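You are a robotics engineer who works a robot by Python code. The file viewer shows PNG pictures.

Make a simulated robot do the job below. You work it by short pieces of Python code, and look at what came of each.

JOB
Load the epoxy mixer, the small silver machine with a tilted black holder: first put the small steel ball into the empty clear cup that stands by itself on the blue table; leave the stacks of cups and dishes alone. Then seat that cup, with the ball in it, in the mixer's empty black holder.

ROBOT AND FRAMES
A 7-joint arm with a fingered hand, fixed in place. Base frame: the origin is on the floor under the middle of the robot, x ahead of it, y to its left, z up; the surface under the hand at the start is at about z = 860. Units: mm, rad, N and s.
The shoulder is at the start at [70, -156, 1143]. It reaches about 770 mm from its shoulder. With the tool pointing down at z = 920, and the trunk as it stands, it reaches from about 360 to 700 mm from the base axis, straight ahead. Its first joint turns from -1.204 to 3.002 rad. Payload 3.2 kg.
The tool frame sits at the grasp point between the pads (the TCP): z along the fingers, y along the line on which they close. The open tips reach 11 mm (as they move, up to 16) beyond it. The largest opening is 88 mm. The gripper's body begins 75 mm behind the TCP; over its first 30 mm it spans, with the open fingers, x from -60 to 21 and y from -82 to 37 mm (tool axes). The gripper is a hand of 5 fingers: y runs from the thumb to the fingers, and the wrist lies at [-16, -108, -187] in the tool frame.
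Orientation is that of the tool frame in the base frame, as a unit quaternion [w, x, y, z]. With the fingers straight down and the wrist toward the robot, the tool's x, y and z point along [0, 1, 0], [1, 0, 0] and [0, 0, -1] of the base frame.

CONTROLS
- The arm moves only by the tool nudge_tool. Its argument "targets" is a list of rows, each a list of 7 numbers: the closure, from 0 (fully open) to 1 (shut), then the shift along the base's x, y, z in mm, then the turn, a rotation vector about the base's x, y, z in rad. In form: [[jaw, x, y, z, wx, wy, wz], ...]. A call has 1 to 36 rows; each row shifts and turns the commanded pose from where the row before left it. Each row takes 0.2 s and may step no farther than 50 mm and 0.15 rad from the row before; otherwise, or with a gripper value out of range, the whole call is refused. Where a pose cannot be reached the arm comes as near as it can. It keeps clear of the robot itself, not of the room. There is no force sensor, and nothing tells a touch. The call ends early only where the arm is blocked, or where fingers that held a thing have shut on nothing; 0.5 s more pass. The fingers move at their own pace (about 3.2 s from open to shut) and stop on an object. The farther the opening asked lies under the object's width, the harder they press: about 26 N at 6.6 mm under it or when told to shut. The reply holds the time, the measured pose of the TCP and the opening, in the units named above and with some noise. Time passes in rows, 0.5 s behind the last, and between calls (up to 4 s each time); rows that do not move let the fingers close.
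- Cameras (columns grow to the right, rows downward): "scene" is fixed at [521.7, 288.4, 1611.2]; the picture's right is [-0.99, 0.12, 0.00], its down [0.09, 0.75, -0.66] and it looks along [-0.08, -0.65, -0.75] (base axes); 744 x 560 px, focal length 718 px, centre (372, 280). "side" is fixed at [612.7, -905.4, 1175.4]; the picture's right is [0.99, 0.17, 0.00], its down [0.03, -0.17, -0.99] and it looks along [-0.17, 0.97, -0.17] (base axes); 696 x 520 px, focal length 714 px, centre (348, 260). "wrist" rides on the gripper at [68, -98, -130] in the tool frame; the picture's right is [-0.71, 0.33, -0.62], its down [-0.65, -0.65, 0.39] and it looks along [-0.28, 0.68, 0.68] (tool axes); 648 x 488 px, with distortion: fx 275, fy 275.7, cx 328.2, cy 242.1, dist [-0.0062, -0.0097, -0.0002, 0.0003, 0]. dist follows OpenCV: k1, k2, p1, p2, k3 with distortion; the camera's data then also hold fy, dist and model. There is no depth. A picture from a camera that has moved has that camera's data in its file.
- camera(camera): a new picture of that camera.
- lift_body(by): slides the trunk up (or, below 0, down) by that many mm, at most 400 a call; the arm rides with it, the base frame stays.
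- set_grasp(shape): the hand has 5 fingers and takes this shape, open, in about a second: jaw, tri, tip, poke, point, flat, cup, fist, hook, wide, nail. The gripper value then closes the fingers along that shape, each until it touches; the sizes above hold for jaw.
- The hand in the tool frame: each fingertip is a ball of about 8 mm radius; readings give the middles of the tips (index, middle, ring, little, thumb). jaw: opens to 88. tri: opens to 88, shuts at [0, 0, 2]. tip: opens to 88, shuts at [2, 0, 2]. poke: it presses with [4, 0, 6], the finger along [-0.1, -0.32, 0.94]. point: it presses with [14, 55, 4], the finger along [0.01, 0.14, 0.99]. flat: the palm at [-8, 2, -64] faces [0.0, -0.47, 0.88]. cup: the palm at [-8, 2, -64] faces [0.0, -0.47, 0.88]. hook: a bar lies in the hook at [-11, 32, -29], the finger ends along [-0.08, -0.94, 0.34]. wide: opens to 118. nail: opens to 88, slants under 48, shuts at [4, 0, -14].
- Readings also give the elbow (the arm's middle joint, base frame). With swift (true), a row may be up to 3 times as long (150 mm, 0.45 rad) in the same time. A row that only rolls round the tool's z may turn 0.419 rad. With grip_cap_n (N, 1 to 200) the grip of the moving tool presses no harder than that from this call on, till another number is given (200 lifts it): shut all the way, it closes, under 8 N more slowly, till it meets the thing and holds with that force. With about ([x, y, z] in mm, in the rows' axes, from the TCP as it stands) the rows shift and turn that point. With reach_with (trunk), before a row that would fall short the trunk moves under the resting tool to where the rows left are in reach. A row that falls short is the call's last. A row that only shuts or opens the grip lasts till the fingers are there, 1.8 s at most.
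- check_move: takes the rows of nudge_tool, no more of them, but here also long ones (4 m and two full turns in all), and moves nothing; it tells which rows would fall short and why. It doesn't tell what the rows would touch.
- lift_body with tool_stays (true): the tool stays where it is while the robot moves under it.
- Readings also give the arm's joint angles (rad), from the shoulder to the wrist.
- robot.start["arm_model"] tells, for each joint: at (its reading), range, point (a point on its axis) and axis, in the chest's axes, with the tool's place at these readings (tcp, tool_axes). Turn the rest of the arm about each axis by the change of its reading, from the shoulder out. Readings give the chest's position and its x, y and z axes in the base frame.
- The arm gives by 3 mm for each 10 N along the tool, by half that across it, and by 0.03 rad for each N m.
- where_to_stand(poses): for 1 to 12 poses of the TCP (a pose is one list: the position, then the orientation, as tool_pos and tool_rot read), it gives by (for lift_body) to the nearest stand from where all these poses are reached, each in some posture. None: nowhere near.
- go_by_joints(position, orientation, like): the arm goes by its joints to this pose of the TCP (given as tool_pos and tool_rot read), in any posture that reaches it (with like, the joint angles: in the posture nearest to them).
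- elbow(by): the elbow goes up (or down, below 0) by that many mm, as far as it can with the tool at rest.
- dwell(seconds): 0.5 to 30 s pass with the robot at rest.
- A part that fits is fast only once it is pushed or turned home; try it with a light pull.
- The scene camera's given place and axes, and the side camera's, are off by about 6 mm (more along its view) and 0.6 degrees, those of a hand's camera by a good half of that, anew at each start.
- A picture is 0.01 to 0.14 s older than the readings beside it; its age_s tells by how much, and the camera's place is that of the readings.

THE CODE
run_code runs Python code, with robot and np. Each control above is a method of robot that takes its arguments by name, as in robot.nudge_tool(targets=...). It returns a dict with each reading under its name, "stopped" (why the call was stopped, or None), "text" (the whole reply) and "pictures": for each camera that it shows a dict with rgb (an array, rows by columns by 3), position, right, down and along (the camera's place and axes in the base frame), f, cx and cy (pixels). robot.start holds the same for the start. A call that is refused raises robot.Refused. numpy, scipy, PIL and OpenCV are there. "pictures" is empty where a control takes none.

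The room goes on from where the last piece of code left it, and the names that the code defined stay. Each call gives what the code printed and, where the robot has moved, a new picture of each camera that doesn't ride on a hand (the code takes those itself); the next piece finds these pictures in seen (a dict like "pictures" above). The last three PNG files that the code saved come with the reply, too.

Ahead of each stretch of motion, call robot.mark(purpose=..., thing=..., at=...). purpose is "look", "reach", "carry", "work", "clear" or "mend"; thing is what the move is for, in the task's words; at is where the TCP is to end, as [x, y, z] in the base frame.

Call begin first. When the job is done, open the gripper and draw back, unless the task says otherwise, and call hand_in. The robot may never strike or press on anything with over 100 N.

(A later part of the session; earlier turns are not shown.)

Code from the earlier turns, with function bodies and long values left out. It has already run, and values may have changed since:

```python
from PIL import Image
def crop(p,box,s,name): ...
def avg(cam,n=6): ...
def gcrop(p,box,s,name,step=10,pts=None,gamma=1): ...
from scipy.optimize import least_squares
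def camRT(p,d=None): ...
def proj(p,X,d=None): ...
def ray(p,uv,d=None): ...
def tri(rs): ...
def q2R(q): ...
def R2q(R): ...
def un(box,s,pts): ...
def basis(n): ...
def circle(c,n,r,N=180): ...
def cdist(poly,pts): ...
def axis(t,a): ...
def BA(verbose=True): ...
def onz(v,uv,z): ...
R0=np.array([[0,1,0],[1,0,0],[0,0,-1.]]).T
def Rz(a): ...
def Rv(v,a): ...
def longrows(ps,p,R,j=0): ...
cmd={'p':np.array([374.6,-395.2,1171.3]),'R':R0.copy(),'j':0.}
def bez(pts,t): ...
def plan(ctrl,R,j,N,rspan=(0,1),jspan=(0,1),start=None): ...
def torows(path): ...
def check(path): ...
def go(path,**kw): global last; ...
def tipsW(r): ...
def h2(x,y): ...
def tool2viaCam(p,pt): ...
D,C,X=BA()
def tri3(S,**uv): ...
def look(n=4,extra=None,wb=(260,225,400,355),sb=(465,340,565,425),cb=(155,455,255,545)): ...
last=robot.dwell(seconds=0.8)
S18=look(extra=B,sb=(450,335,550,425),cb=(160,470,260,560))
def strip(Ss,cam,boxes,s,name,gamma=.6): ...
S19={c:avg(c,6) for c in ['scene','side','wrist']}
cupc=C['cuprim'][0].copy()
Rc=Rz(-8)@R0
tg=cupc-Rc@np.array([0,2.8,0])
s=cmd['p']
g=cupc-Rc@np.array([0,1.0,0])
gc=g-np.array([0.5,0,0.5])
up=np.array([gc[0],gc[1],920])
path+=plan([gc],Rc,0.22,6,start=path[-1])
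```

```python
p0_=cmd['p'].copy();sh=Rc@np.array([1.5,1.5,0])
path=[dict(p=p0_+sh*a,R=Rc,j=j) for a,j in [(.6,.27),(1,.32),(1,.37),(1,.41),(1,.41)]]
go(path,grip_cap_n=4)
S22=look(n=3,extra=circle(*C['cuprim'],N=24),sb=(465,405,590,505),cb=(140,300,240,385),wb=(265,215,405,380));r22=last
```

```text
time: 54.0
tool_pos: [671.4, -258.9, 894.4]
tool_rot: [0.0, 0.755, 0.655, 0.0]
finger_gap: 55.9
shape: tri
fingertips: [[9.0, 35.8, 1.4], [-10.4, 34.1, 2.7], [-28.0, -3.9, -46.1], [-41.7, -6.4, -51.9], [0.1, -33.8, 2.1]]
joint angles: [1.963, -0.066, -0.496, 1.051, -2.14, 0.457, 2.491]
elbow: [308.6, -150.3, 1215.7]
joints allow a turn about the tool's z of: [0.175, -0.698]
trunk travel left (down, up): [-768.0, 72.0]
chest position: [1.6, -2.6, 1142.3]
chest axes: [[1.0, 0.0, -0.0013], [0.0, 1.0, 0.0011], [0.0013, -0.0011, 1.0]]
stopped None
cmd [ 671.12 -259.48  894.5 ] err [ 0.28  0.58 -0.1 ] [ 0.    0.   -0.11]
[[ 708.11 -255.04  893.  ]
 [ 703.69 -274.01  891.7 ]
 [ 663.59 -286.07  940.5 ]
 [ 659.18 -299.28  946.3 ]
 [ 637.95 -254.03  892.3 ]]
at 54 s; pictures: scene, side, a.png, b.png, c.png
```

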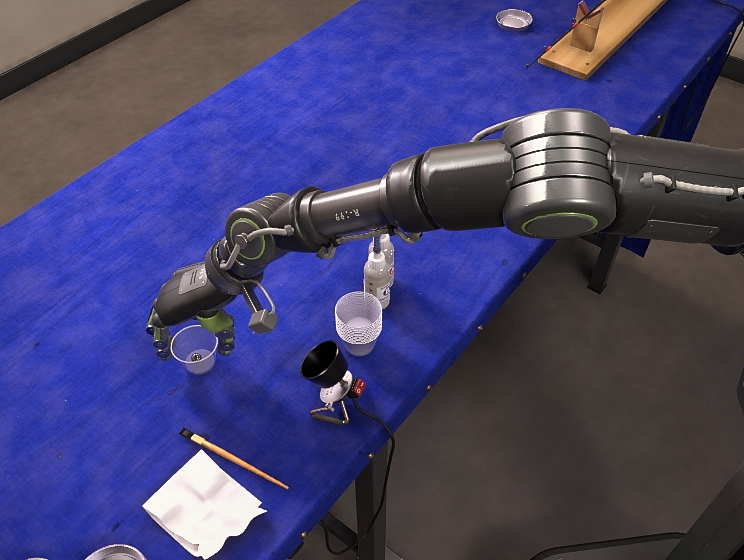

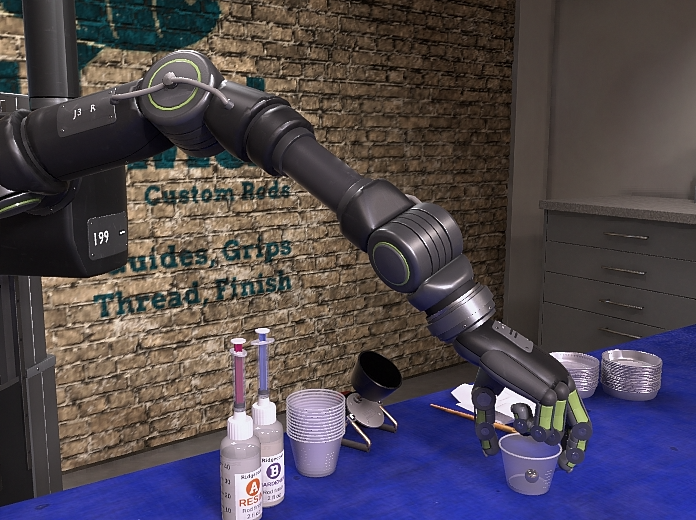

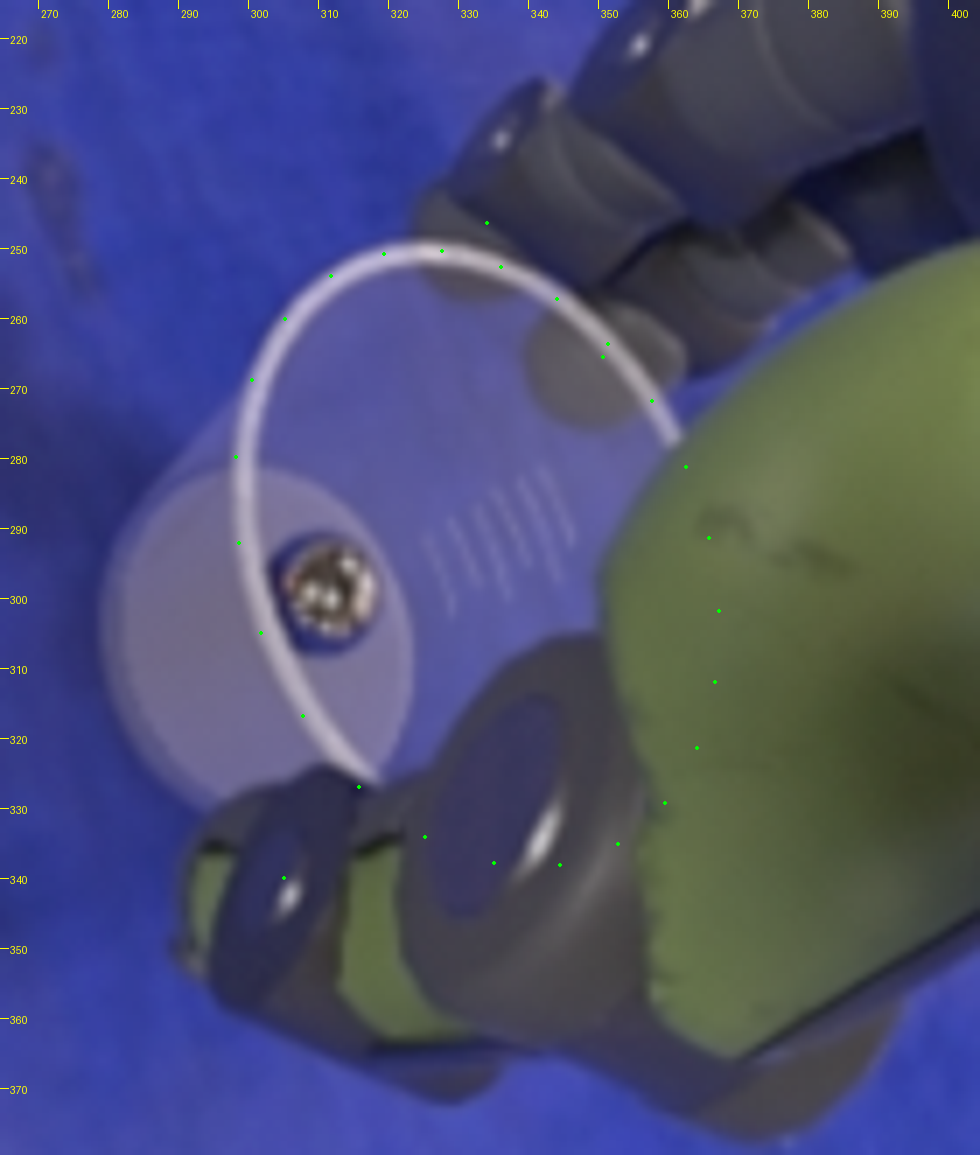

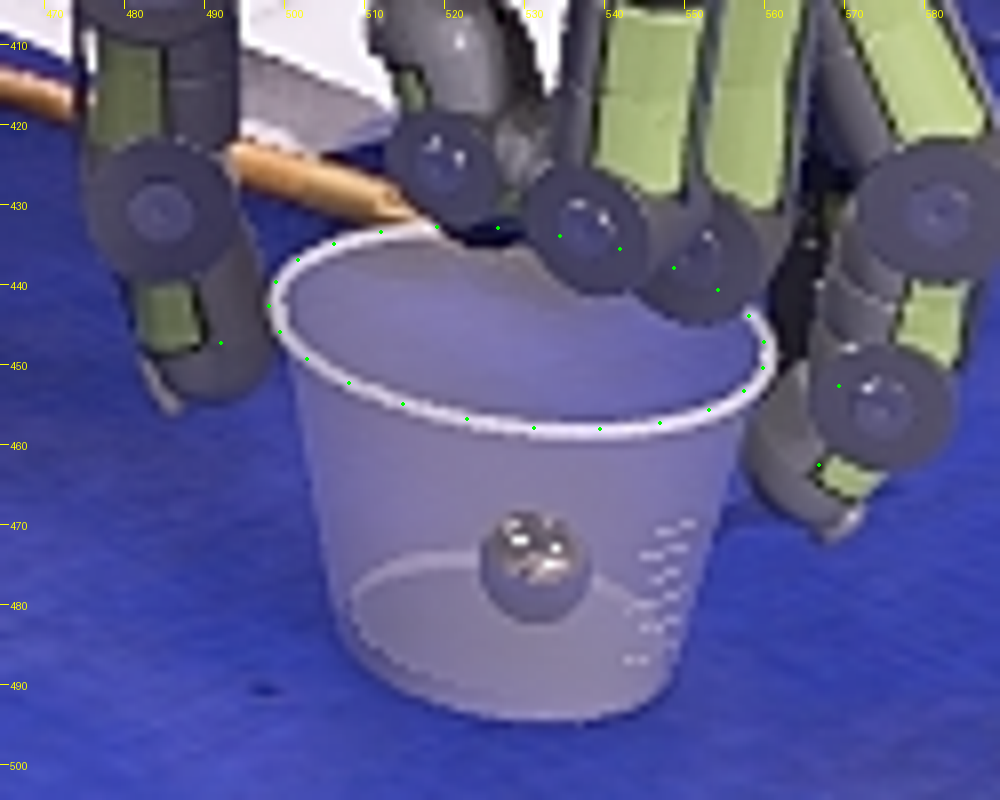

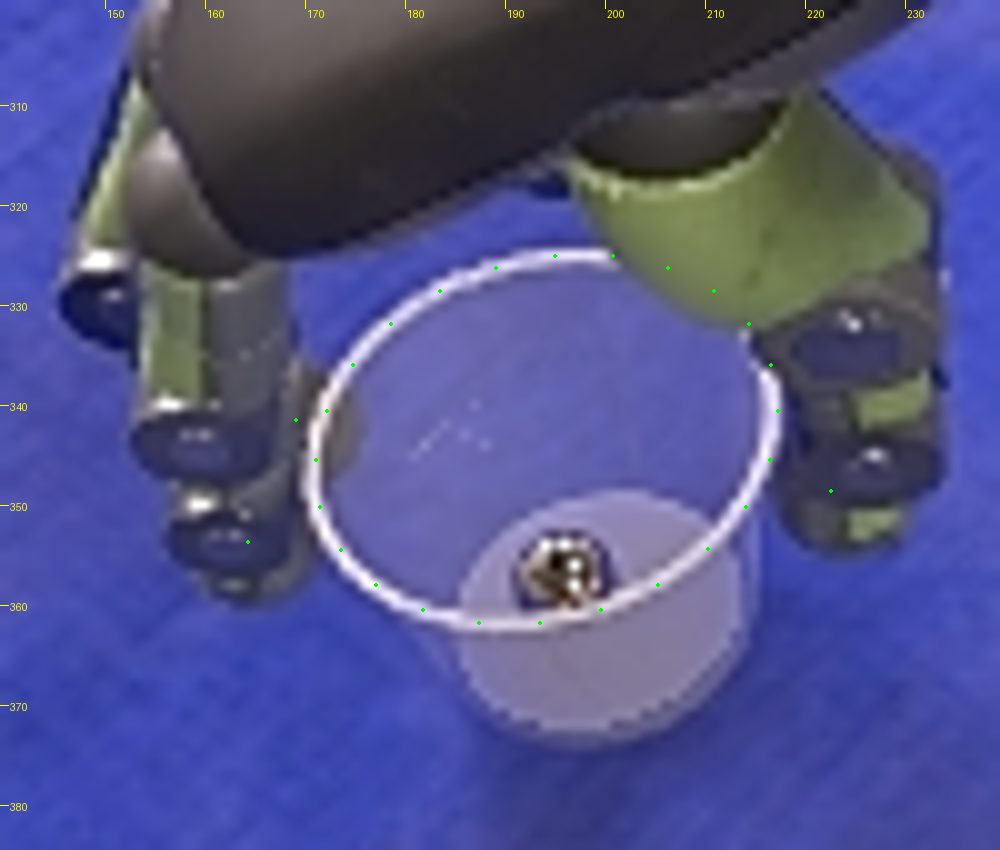

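```python
p0_=cmd['p'].copy();sh=Rc@np.array([-1.0,-1.3,0])
path=[dict(p=p0_+sh,R=Rc,j=0.455)]*3
go(path,grip_cap_n=2)
S23=look(n=3,extra=circle(*C['cuprim'],N=24),sb=(465,405,590,505),cb=(140,300,240,385),wb=(265,215,405,380));r23=last
```

```text
time: 55.1
tool_pos: [669.8, -260.9, 894.2]
tool_rot: [0.0, 0.755, 0.655, 0.0]
finger_gap: 49.8
shape: tri
fingertips: [[9.0, 35.8, 1.4], [-10.4, 32.1, 3.2], [-27.4, -4.3, -47.8], [-41.4, -6.0, -53.9], [0.3, -31.9, 2.2]]
joint angles: [1.967, -0.065, -0.492, 1.059, -2.138, 0.454, 2.484]
elbow: [309.8, -153.3, 1216.9]
joints allow a turn about the tool's z of: [0.349, -0.698]
trunk travel left (down, up): [-768.0, 72.0]
chest position: [1.6, -2.6, 1142.3]
chest axes: [[1.0, 0.0, -0.0012], [0.0, 1.0, 0.0011], [0.0012, -0.0011, 1.0]]
stopped None
cmd [ 669.7  -260.29  894.5 ] err [ 0.1  -0.61 -0.3 ] [ 0.    0.   -0.11]
[[ 706.51 -257.04  892.8 ]
 [ 700.11 -275.73  891.  ]
 [ 661.68 -287.42  942.  ]
 [ 658.02 -301.04  948.1 ]
 [ 638.26 -256.1   892.  ]]
at 55 s; pictures: scene, side, a.png, b.png, c.png
```

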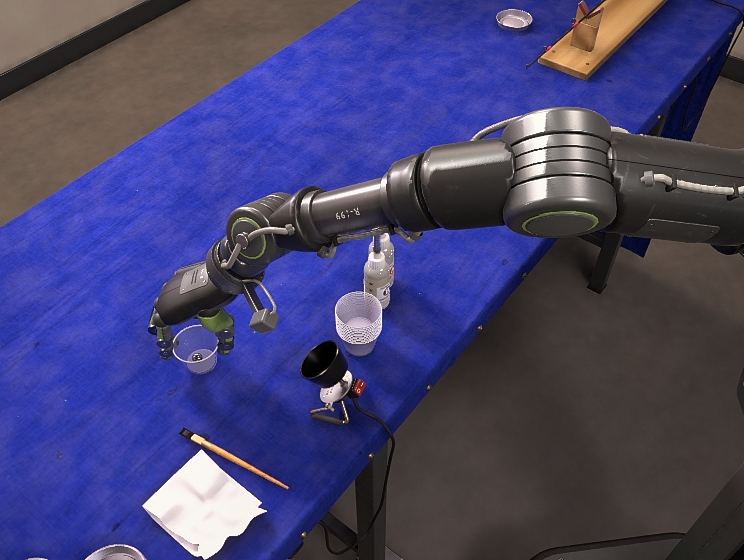

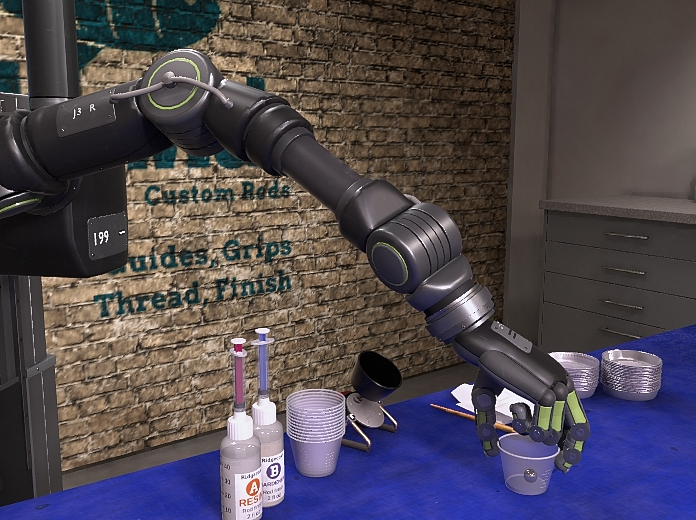

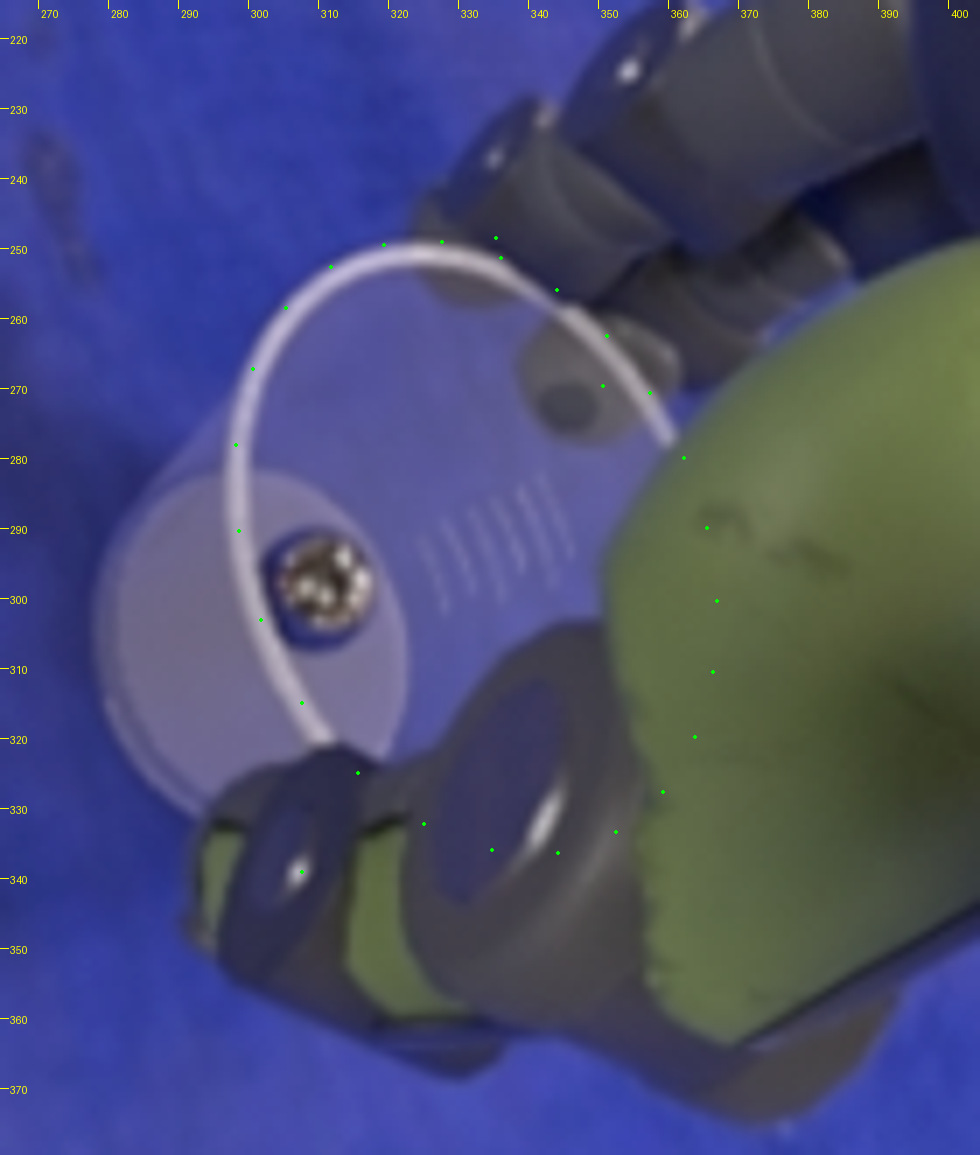

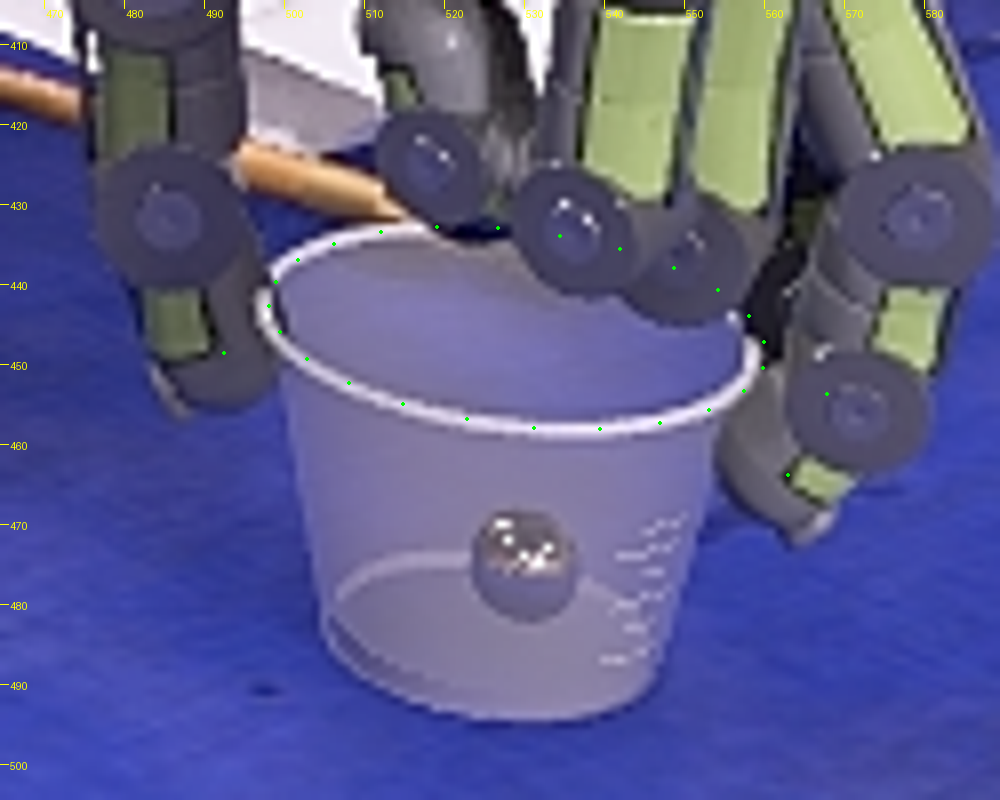

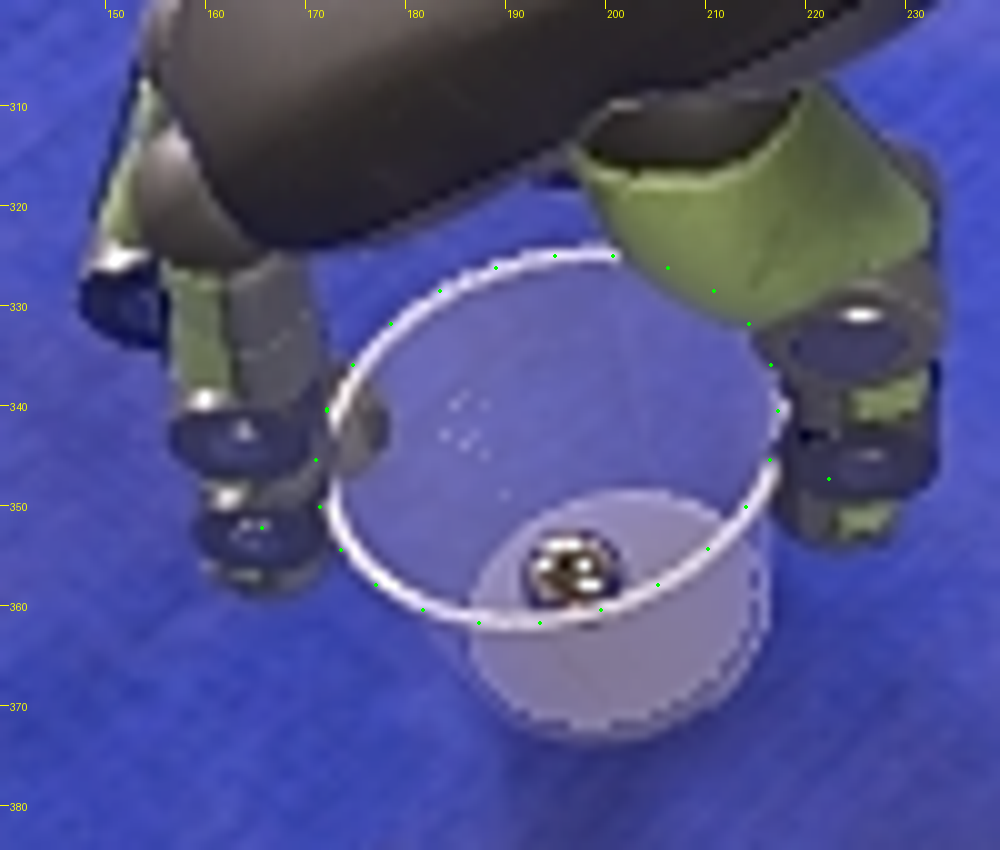

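```python
n=C['hrim'][1];hc=C['hrim'][0]
Rt=Rv(np.cross([0,0,1],n),np.degrees(np.arccos(n[2])))
robot.mark(purpose='carry',thing='clear cup with the ball',at=(hc+n*8).round(1).tolist())
p0_=cmd['p'].copy()
path=[dict(p=p0_+[0,0,z],R=Rc,j=0.455) for z in [4,11,18]]
pre=hc+n*45
p2=plan([[p0_[0],p0_[1],1000],pre+n*60,pre],Rt@Rc,0.455,12,rspan=(.1,.85),start=path[-1])
p3=plan([hc+n*5],Rt@Rc,0.455,6,start=p2[-1])
p4=plan([hc+n*70,hc+n*90+[0,0,50]],Rt@Rc,0.2,8,start=p3[-1])
if check(path+p2+p3+p4):
    go(path)
    S24=look(n=3,extra=circle(np.array([669.6,-261.1,900.2+18]),[0,0,1],27.8,N=24),sb=(465,390,590,490),cb=(140,295,240,380),wb=(265,215,405,380));r24=last
```

```text
max step 24.3 0.104 every row is in reach
time: 56.3
tool_pos: [670.2, -261.9, 913.6]
tool_rot: [0.0, 0.755, 0.655, 0.0]
finger_gap: 50.0
shape: tri
fingertips: [[9.3, 34.5, 1.6], [-10.1, 31.6, 4.2], [-27.6, -4.2, -50.2], [-42.0, -5.6, -56.4], [0.3, -31.9, 2.2]]
joint angles: [2.004, -0.08, -0.518, 1.073, -2.142, 0.489, 2.498]
elbow: [307.7, -152.2, 1226.6]
joints allow a turn about the tool's z of: [0.349, -0.698]
trunk travel left (down, up): [-768.0, 72.0]
chest position: [1.7, -2.7, 1142.3]
chest axes: [[1.0, 0.0, -0.0013], [0.0, 1.0, 0.0012], [0.0013, -0.0012, 1.0]]
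stopped None
cmd [ 669.7  -260.29  912.5 ] err [ 0.5  -1.61  1.1 ] [ 0.    0.   -0.11]
[[ 705.67 -257.56  912.  ]
 [ 700.06 -276.36  909.4 ]
 [ 662.15 -288.63  963.8 ]
 [ 658.73 -302.69  970.  ]
 [ 638.66 -257.1   911.4 ]]
at 56 s; pictures: scene, side, a.png, b.png, c.png
```

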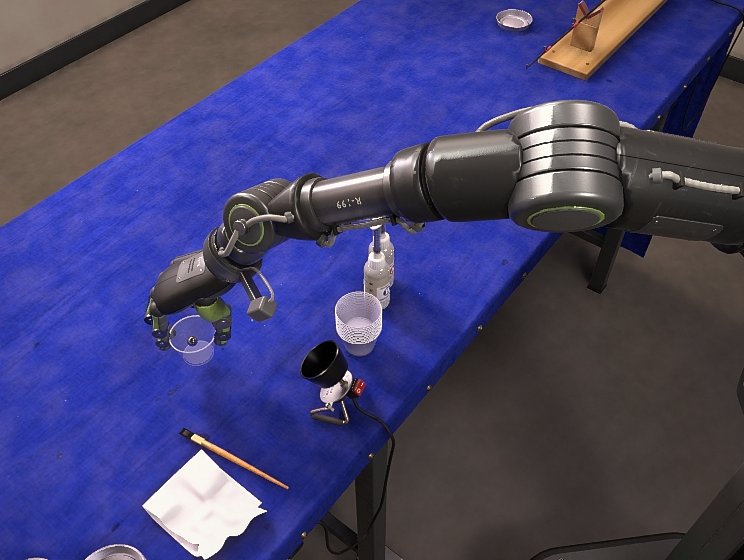

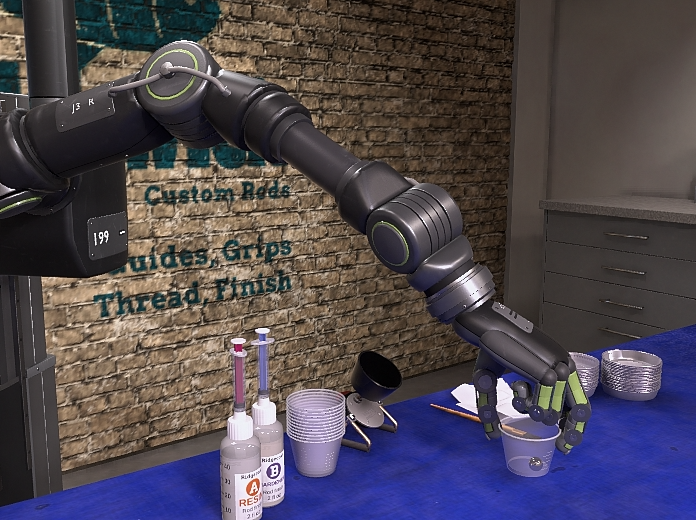

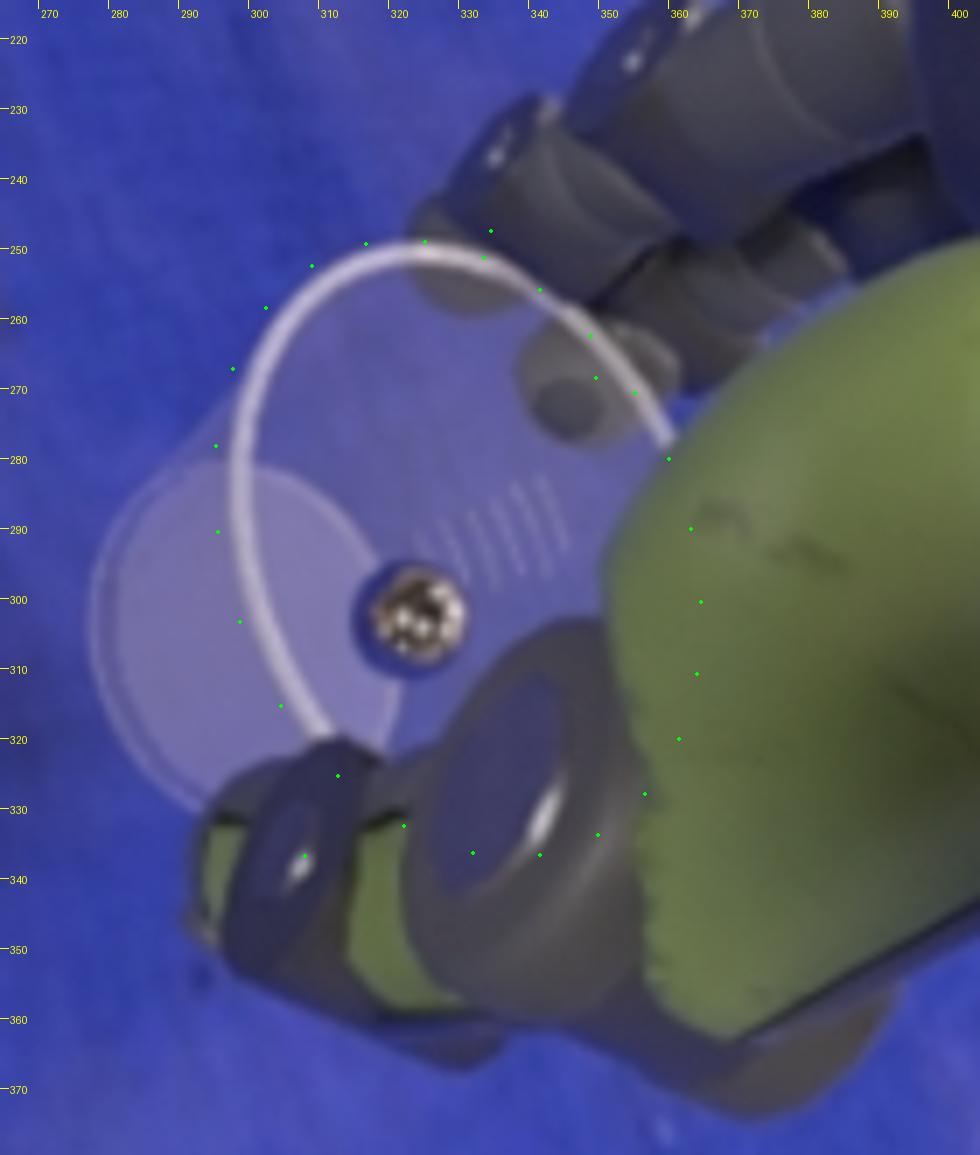

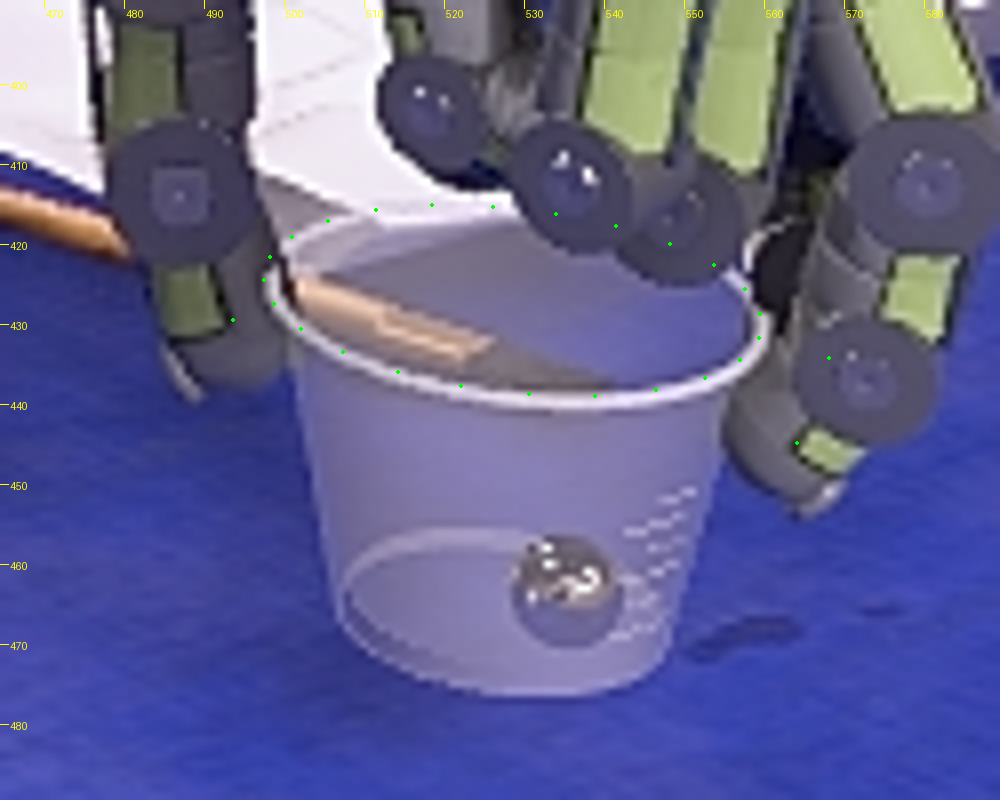

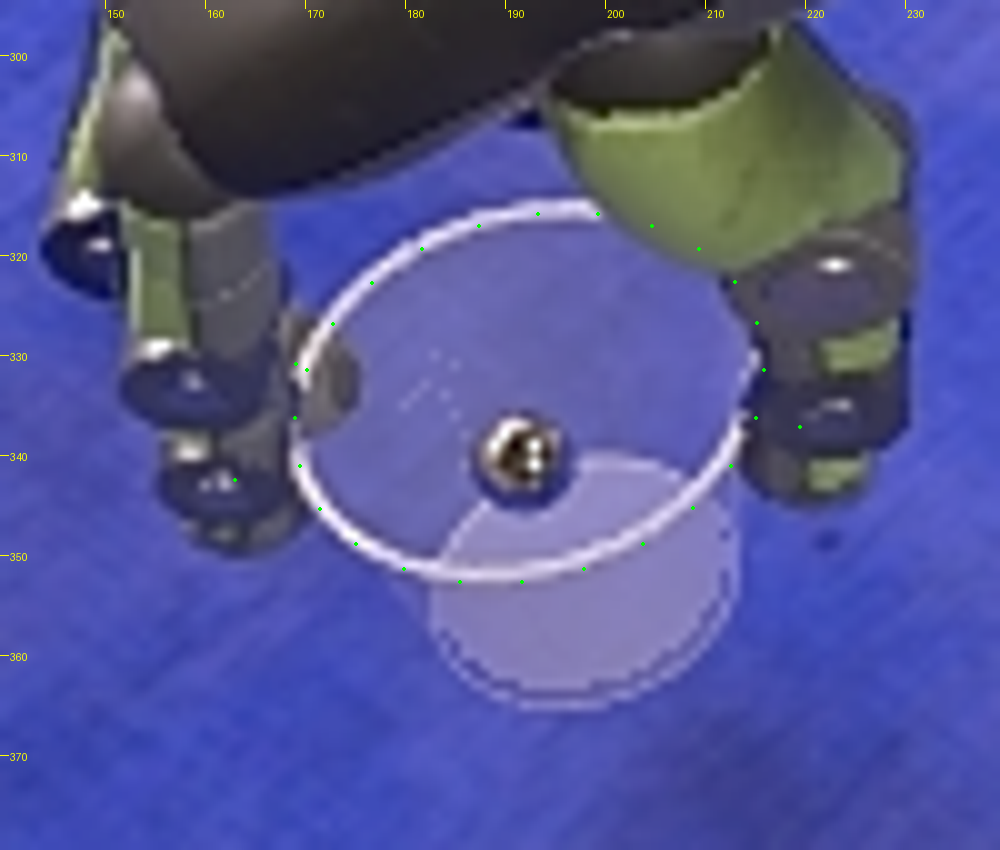

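```python
Rh=Rt@Rc
pre=hc+n*44
s=cmd['p']
path=plan([[s[0],s[1],975],pre+n*55,pre],Rh,0.455,12,rspan=(.08,.9))
hr=circle(*C['hrim'],N=60)
for q in path:
    cb=circle(q['p']+q['R'][:,2]*33.6,q['R'][:,2],19.5,N=60)
    print(q['p'],np.linalg.norm(cb[:,None]-hr[None],axis=2).min().round(1))
if check(path):
    go(path)
    ex=np.vstack([circle(pre+n*6,n,27.8,N=24),circle(pre-n*33.6,n,19,N=24),circle(*C['hrim'],N=24)])
    S25=look(n=4,extra=ex,sb=(335,280,460,420),cb=(235,285,365,420),wb=(225,215,391,380));r25=last
```

```text
[ 669.59 -260.24  916.13] 130.7
[ 668.23 -259.53  926.05] 126.2
[ 663.5  -257.06  940.23] 115.8
[ 654.05 -252.16  955.95] 101.3
[ 640.1  -244.97  970.72] 84.5
[ 622.85 -236.14  982.82] 68.4
[ 603.84 -226.5   991.01] 56.4
[ 584.79 -217.    994.37] 48.4
[ 567.84 -208.73  992.41] 37.1
[ 555.35 -202.87  986.25] 24.2
[ 548.48 -199.8   979.64] 15.3
[ 546.38 -198.9   976.81] 12.2
max step 22.8 0.095 every row is in reach
time: 59.2
tool_pos: [548.1, -197.9, 975.9]
tool_rot: [-0.278, 0.717, 0.624, -0.14]
finger_gap: 50.0
shape: tri
fingertips: [[9.3, 34.5, 1.6], [-10.1, 31.6, 4.2], [-27.6, -4.2, -50.2], [-42.0, -5.6, -56.4], [0.3, -31.9, 2.2]]
joint angles: [2.155, -0.19, -0.641, 1.121, -2.328, 1.272, 2.798]
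elbow: [288.1, -126.5, 1259.9]
joints allow a turn about the tool's z of: [0.175, -0.873]
trunk travel left (down, up): [-768.0, 72.0]
chest position: [1.5, -2.6, 1141.9]
chest axes: [[1.0, 0.0, -0.0012], [0.0, 1.0, 0.0011], [0.0012, -0.0011, 1.0]]
stopped None
cmd [ 546.38 -198.9   976.81] err [ 1.72  1.   -0.91] [-0.23  0.16  0.15]
[[ 577.1  -190.81  956.19]
 [ 569.77 -208.9   952.93]
 [ 567.12 -235.69 1014.75]
 [ 566.75 -250.99 1018.45]
 [ 520.9  -194.98  992.45]]
at 59 s; pictures: scene, side, a.png, b.png, c.png
```

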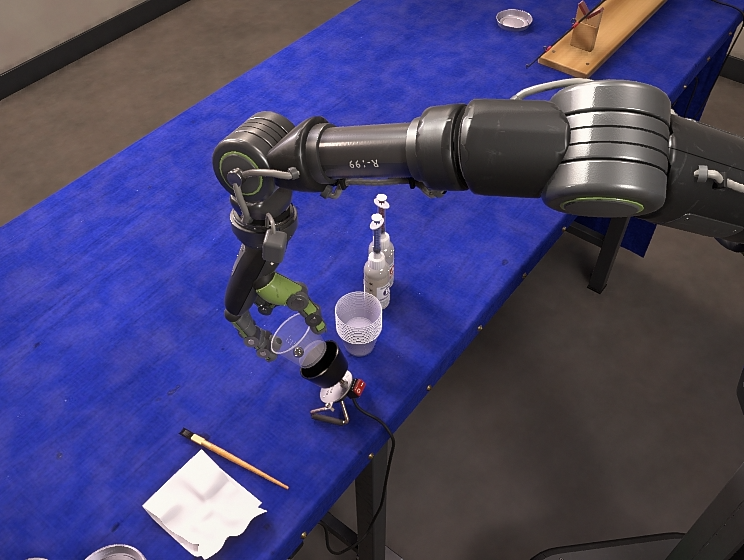

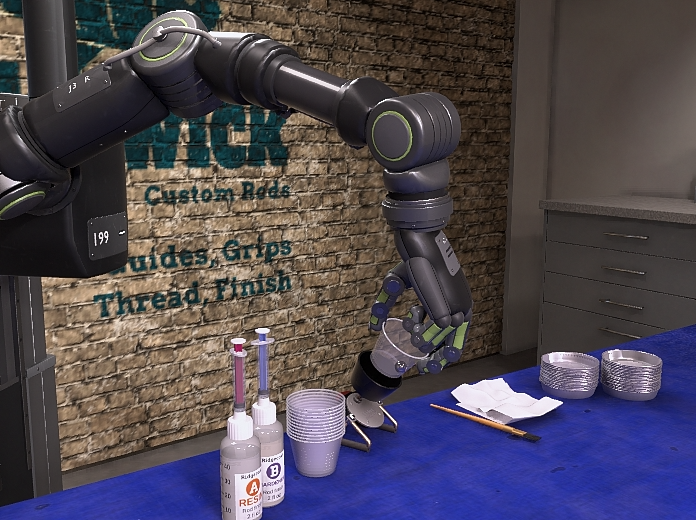

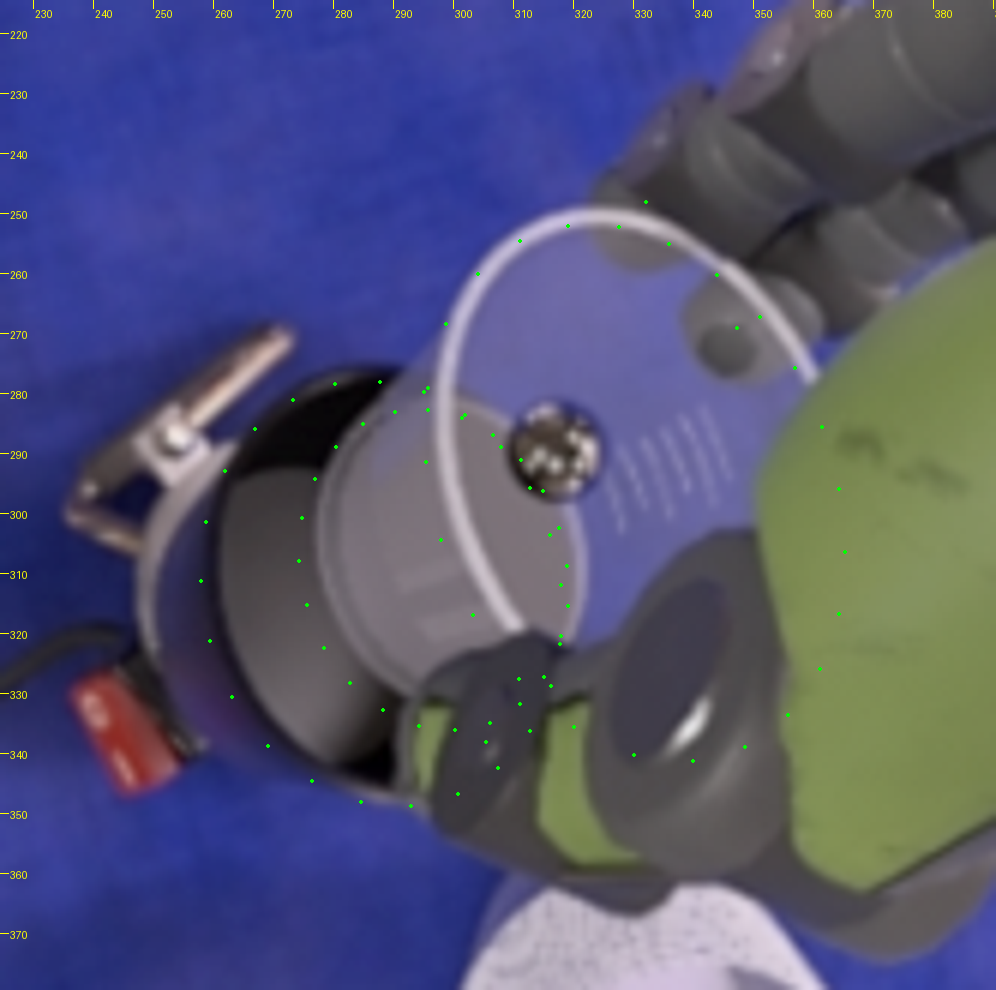

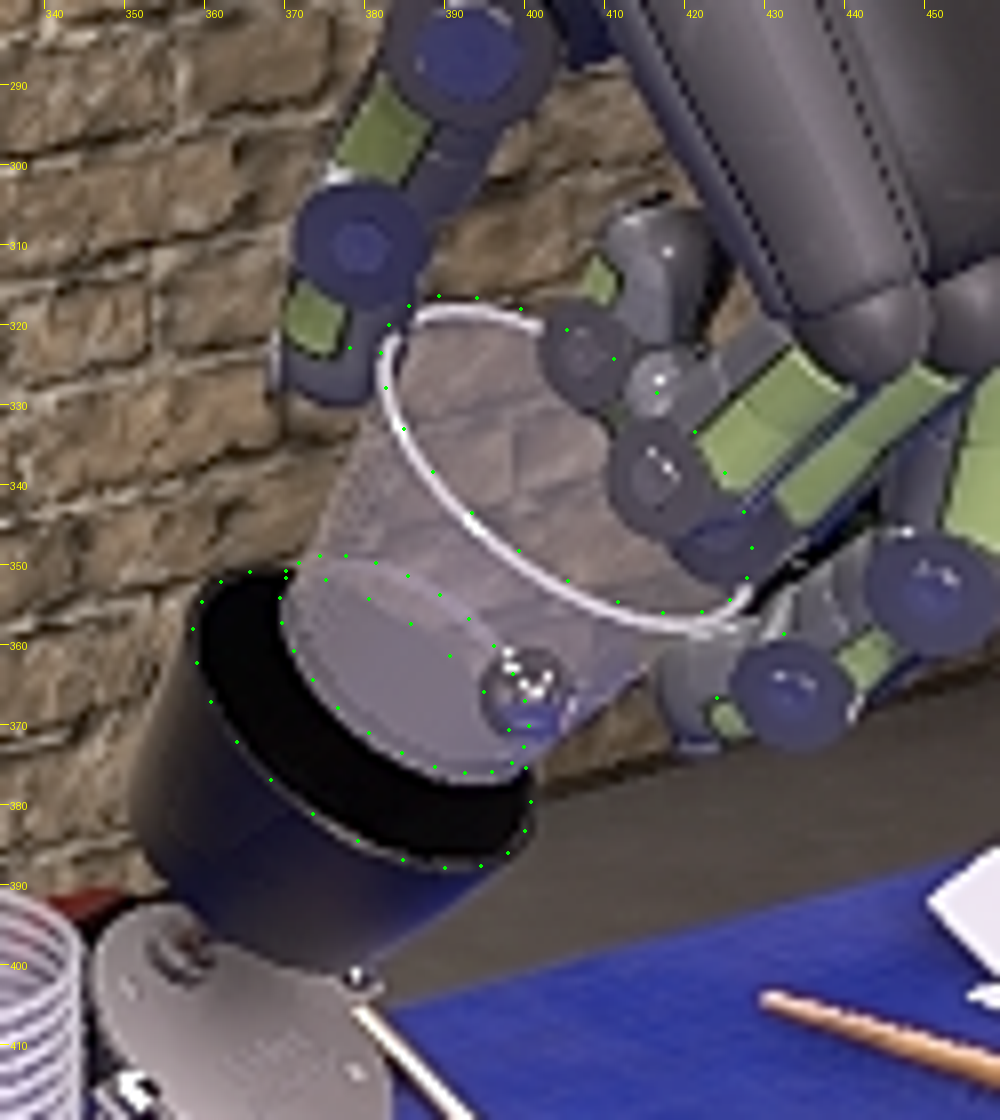

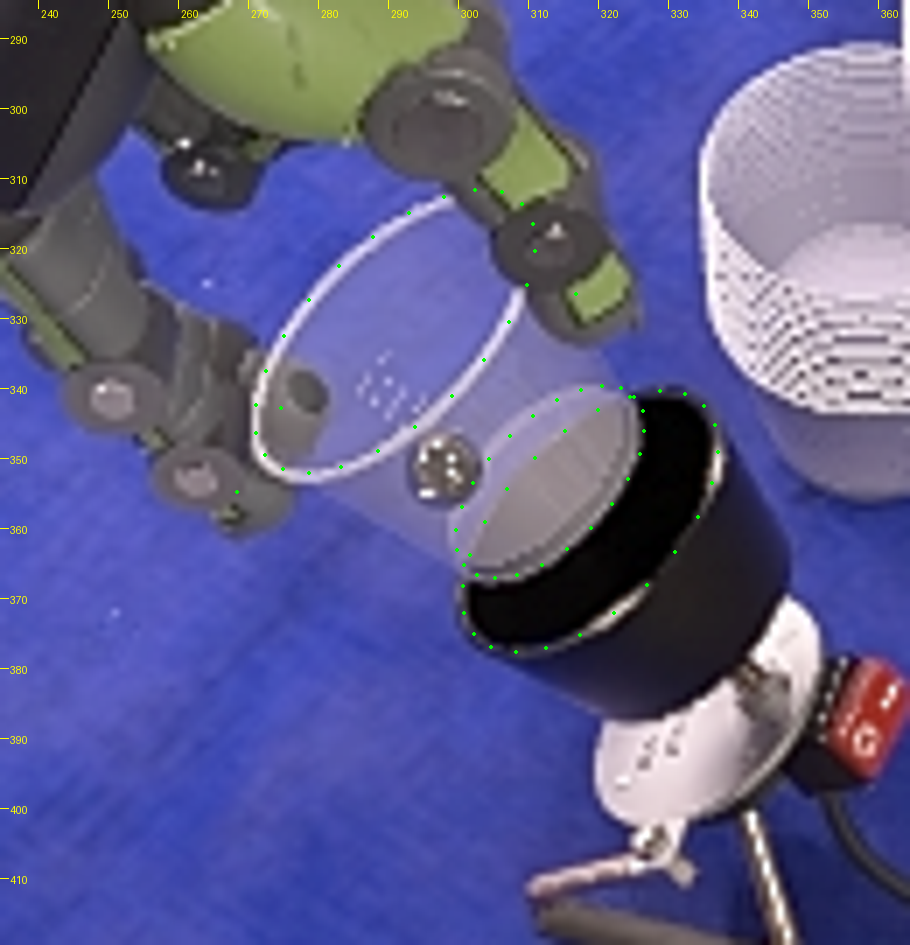

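```python
def fitrim(S,c0,n0,cams=('scene','side'),r=27.83,win=2.5):
    from scipy.ndimage import map_coordinates
    c=np.array(c0,float);nn=np.array(n0,float)
    for it in range(3):
        pts={}
        for cam in cams:
            d=D['W'] if cam=='wrist' else D[cam]
            im=S[cam]['rgb'].astype(float).min(2)
            poly=proj(S[cam],circle(c,nn,r,N=60),d);tg=np.gradient(poly,axis=0);nm=np.c_[-tg[:,1],tg[:,0]];nm/=np.linalg.norm(nm,axis=1)[:,None]
            o=[];ss=np.linspace(-win,win,41)
            for q,m in zip(poly,nm):
                f=lambda s:map_coordinates(im,[q[1]+s*m[1],q[0]+s*m[0]],order=1)
                w=2.5 if cam=='wrist' else 1.8
                v=(f(ss-.4)+f(ss)+f(ss+.4))/3;k=v.argmax()
                if 0<k<40 and v[k]-max(f(ss[k:k+1]-w)[0],f(ss[k:k+1]+w)[0])>35:o.append(q+ss[k]*m)
            pts[cam]=np.array(o)
        a,b=basis(nn)
        def f(x):
            return np.concatenate([cdist(proj(S[cam],circle(c+x[:3],nn+a*x[3]+b*x[4],r),D['W'] if cam=='wrist' else D[cam]),pts[cam]) for cam in cams])
        s=least_squares(f,np.zeros(5),loss='soft_l1',f_scale=.3,x_scale=[1,1,1,.03,.03])
        c=c+s.x[:3];nn=nn+a*s.x[3]+b*s.x[4];nn/=np.linalg.norm(nn)
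    print('rim',c,nn,{k:len(v) for k,v in pts.items()},'rms',s.fun.std().round(2),'axial',((c-hc)@n).round(2),'lateral',(c-hc)-n*((c-hc)@n),'angle',np.degrees(np.arccos(nn@n)).round(1))
    return c,nn
c1,n1=fitrim(S25,pre+n*6,n)
bot=c1-n1*39.6;print('bottom axial',(bot-hc)@n,(bot-hc)-n*((bot-hc)@n))
mid=c1-n1*25;lat=(mid-hc)-n*((mid-hc)@n)
assert np.linalg.norm(lat)<3
adv=(c1-hc)@n-15.0
s=cmd['p'].copy();tg=s-lat-n*adv
path=plan([s-lat-n*8,tg],Rh,0.455,8)
if check(path):
    go(path)
    ex=np.vstack([circle(hc+n*15,n,27.8,N=24),circle(*C['hrim'],N=24),circle(*C['hbot'],N=24)])
    S26=look(n=4,extra=ex,sb=(325,310,450,460),cb=(255,300,380,435),wb=(240,215,406,380));r26=last
    c2,n2=fitrim(S26,hc+n*15,n)
```

```text
rim [ 549.99 -200.7   980.08] [ 0.55 -0.23  0.8 ] {'scene': 46, 'side': 39} rms 0.18 axial 49.02 lateral [ 0.88 -0.65 -0.78] angle 0.4
bottom axial 9.422316355138513 [ 0.62 -0.67 -0.61]
max step 6.3 0.0 every row is in reach
time: 61.6
tool_pos: [527.4, -190.9, 949.8]
tool_rot: [-0.276, 0.718, 0.624, -0.139]
finger_gap: 49.9
shape: tri
fingertips: [[9.3, 34.5, 1.6], [-10.1, 31.6, 4.2], [-27.6, -4.2, -50.2], [-42.0, -5.6, -56.4], [0.3, -31.9, 2.2]]
joint angles: [2.201, -0.232, -0.583, 1.295, -2.316, 1.159, 2.742]
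elbow: [282.3, -115.5, 1269.6]
joints allow a turn about the tool's z of: [0.175, -1.222]
trunk travel left (down, up): [-768.0, 72.0]
chest position: [1.5, -2.3, 1142.0]
chest axes: [[1.0, 0.0, -0.0012], [0.0, 1.0, 0.0009], [0.0012, -0.0009, 1.0]]
stopped None
cmd [ 527.14 -190.46  950.02] err [ 0.26 -0.44 -0.22] [-0.35 -0.08  0.08]
[[ 556.49 -183.89  930.2 ]
 [ 549.15 -201.97  926.94]
 [ 546.21 -228.63  988.81]
 [ 545.8  -243.92  992.54]
 [ 500.13 -187.91  966.23]]
rim [ 530.13 -192.38  953.81] [ 0.56 -0.23  0.8 ] {'scene': 46, 'side': 39} rms 0.21 axial 15.11 lateral [-0.51 -0.08  0.32] angle 0.8
at 62 s; pictures: scene, side, a.png, b.png, c.png
```

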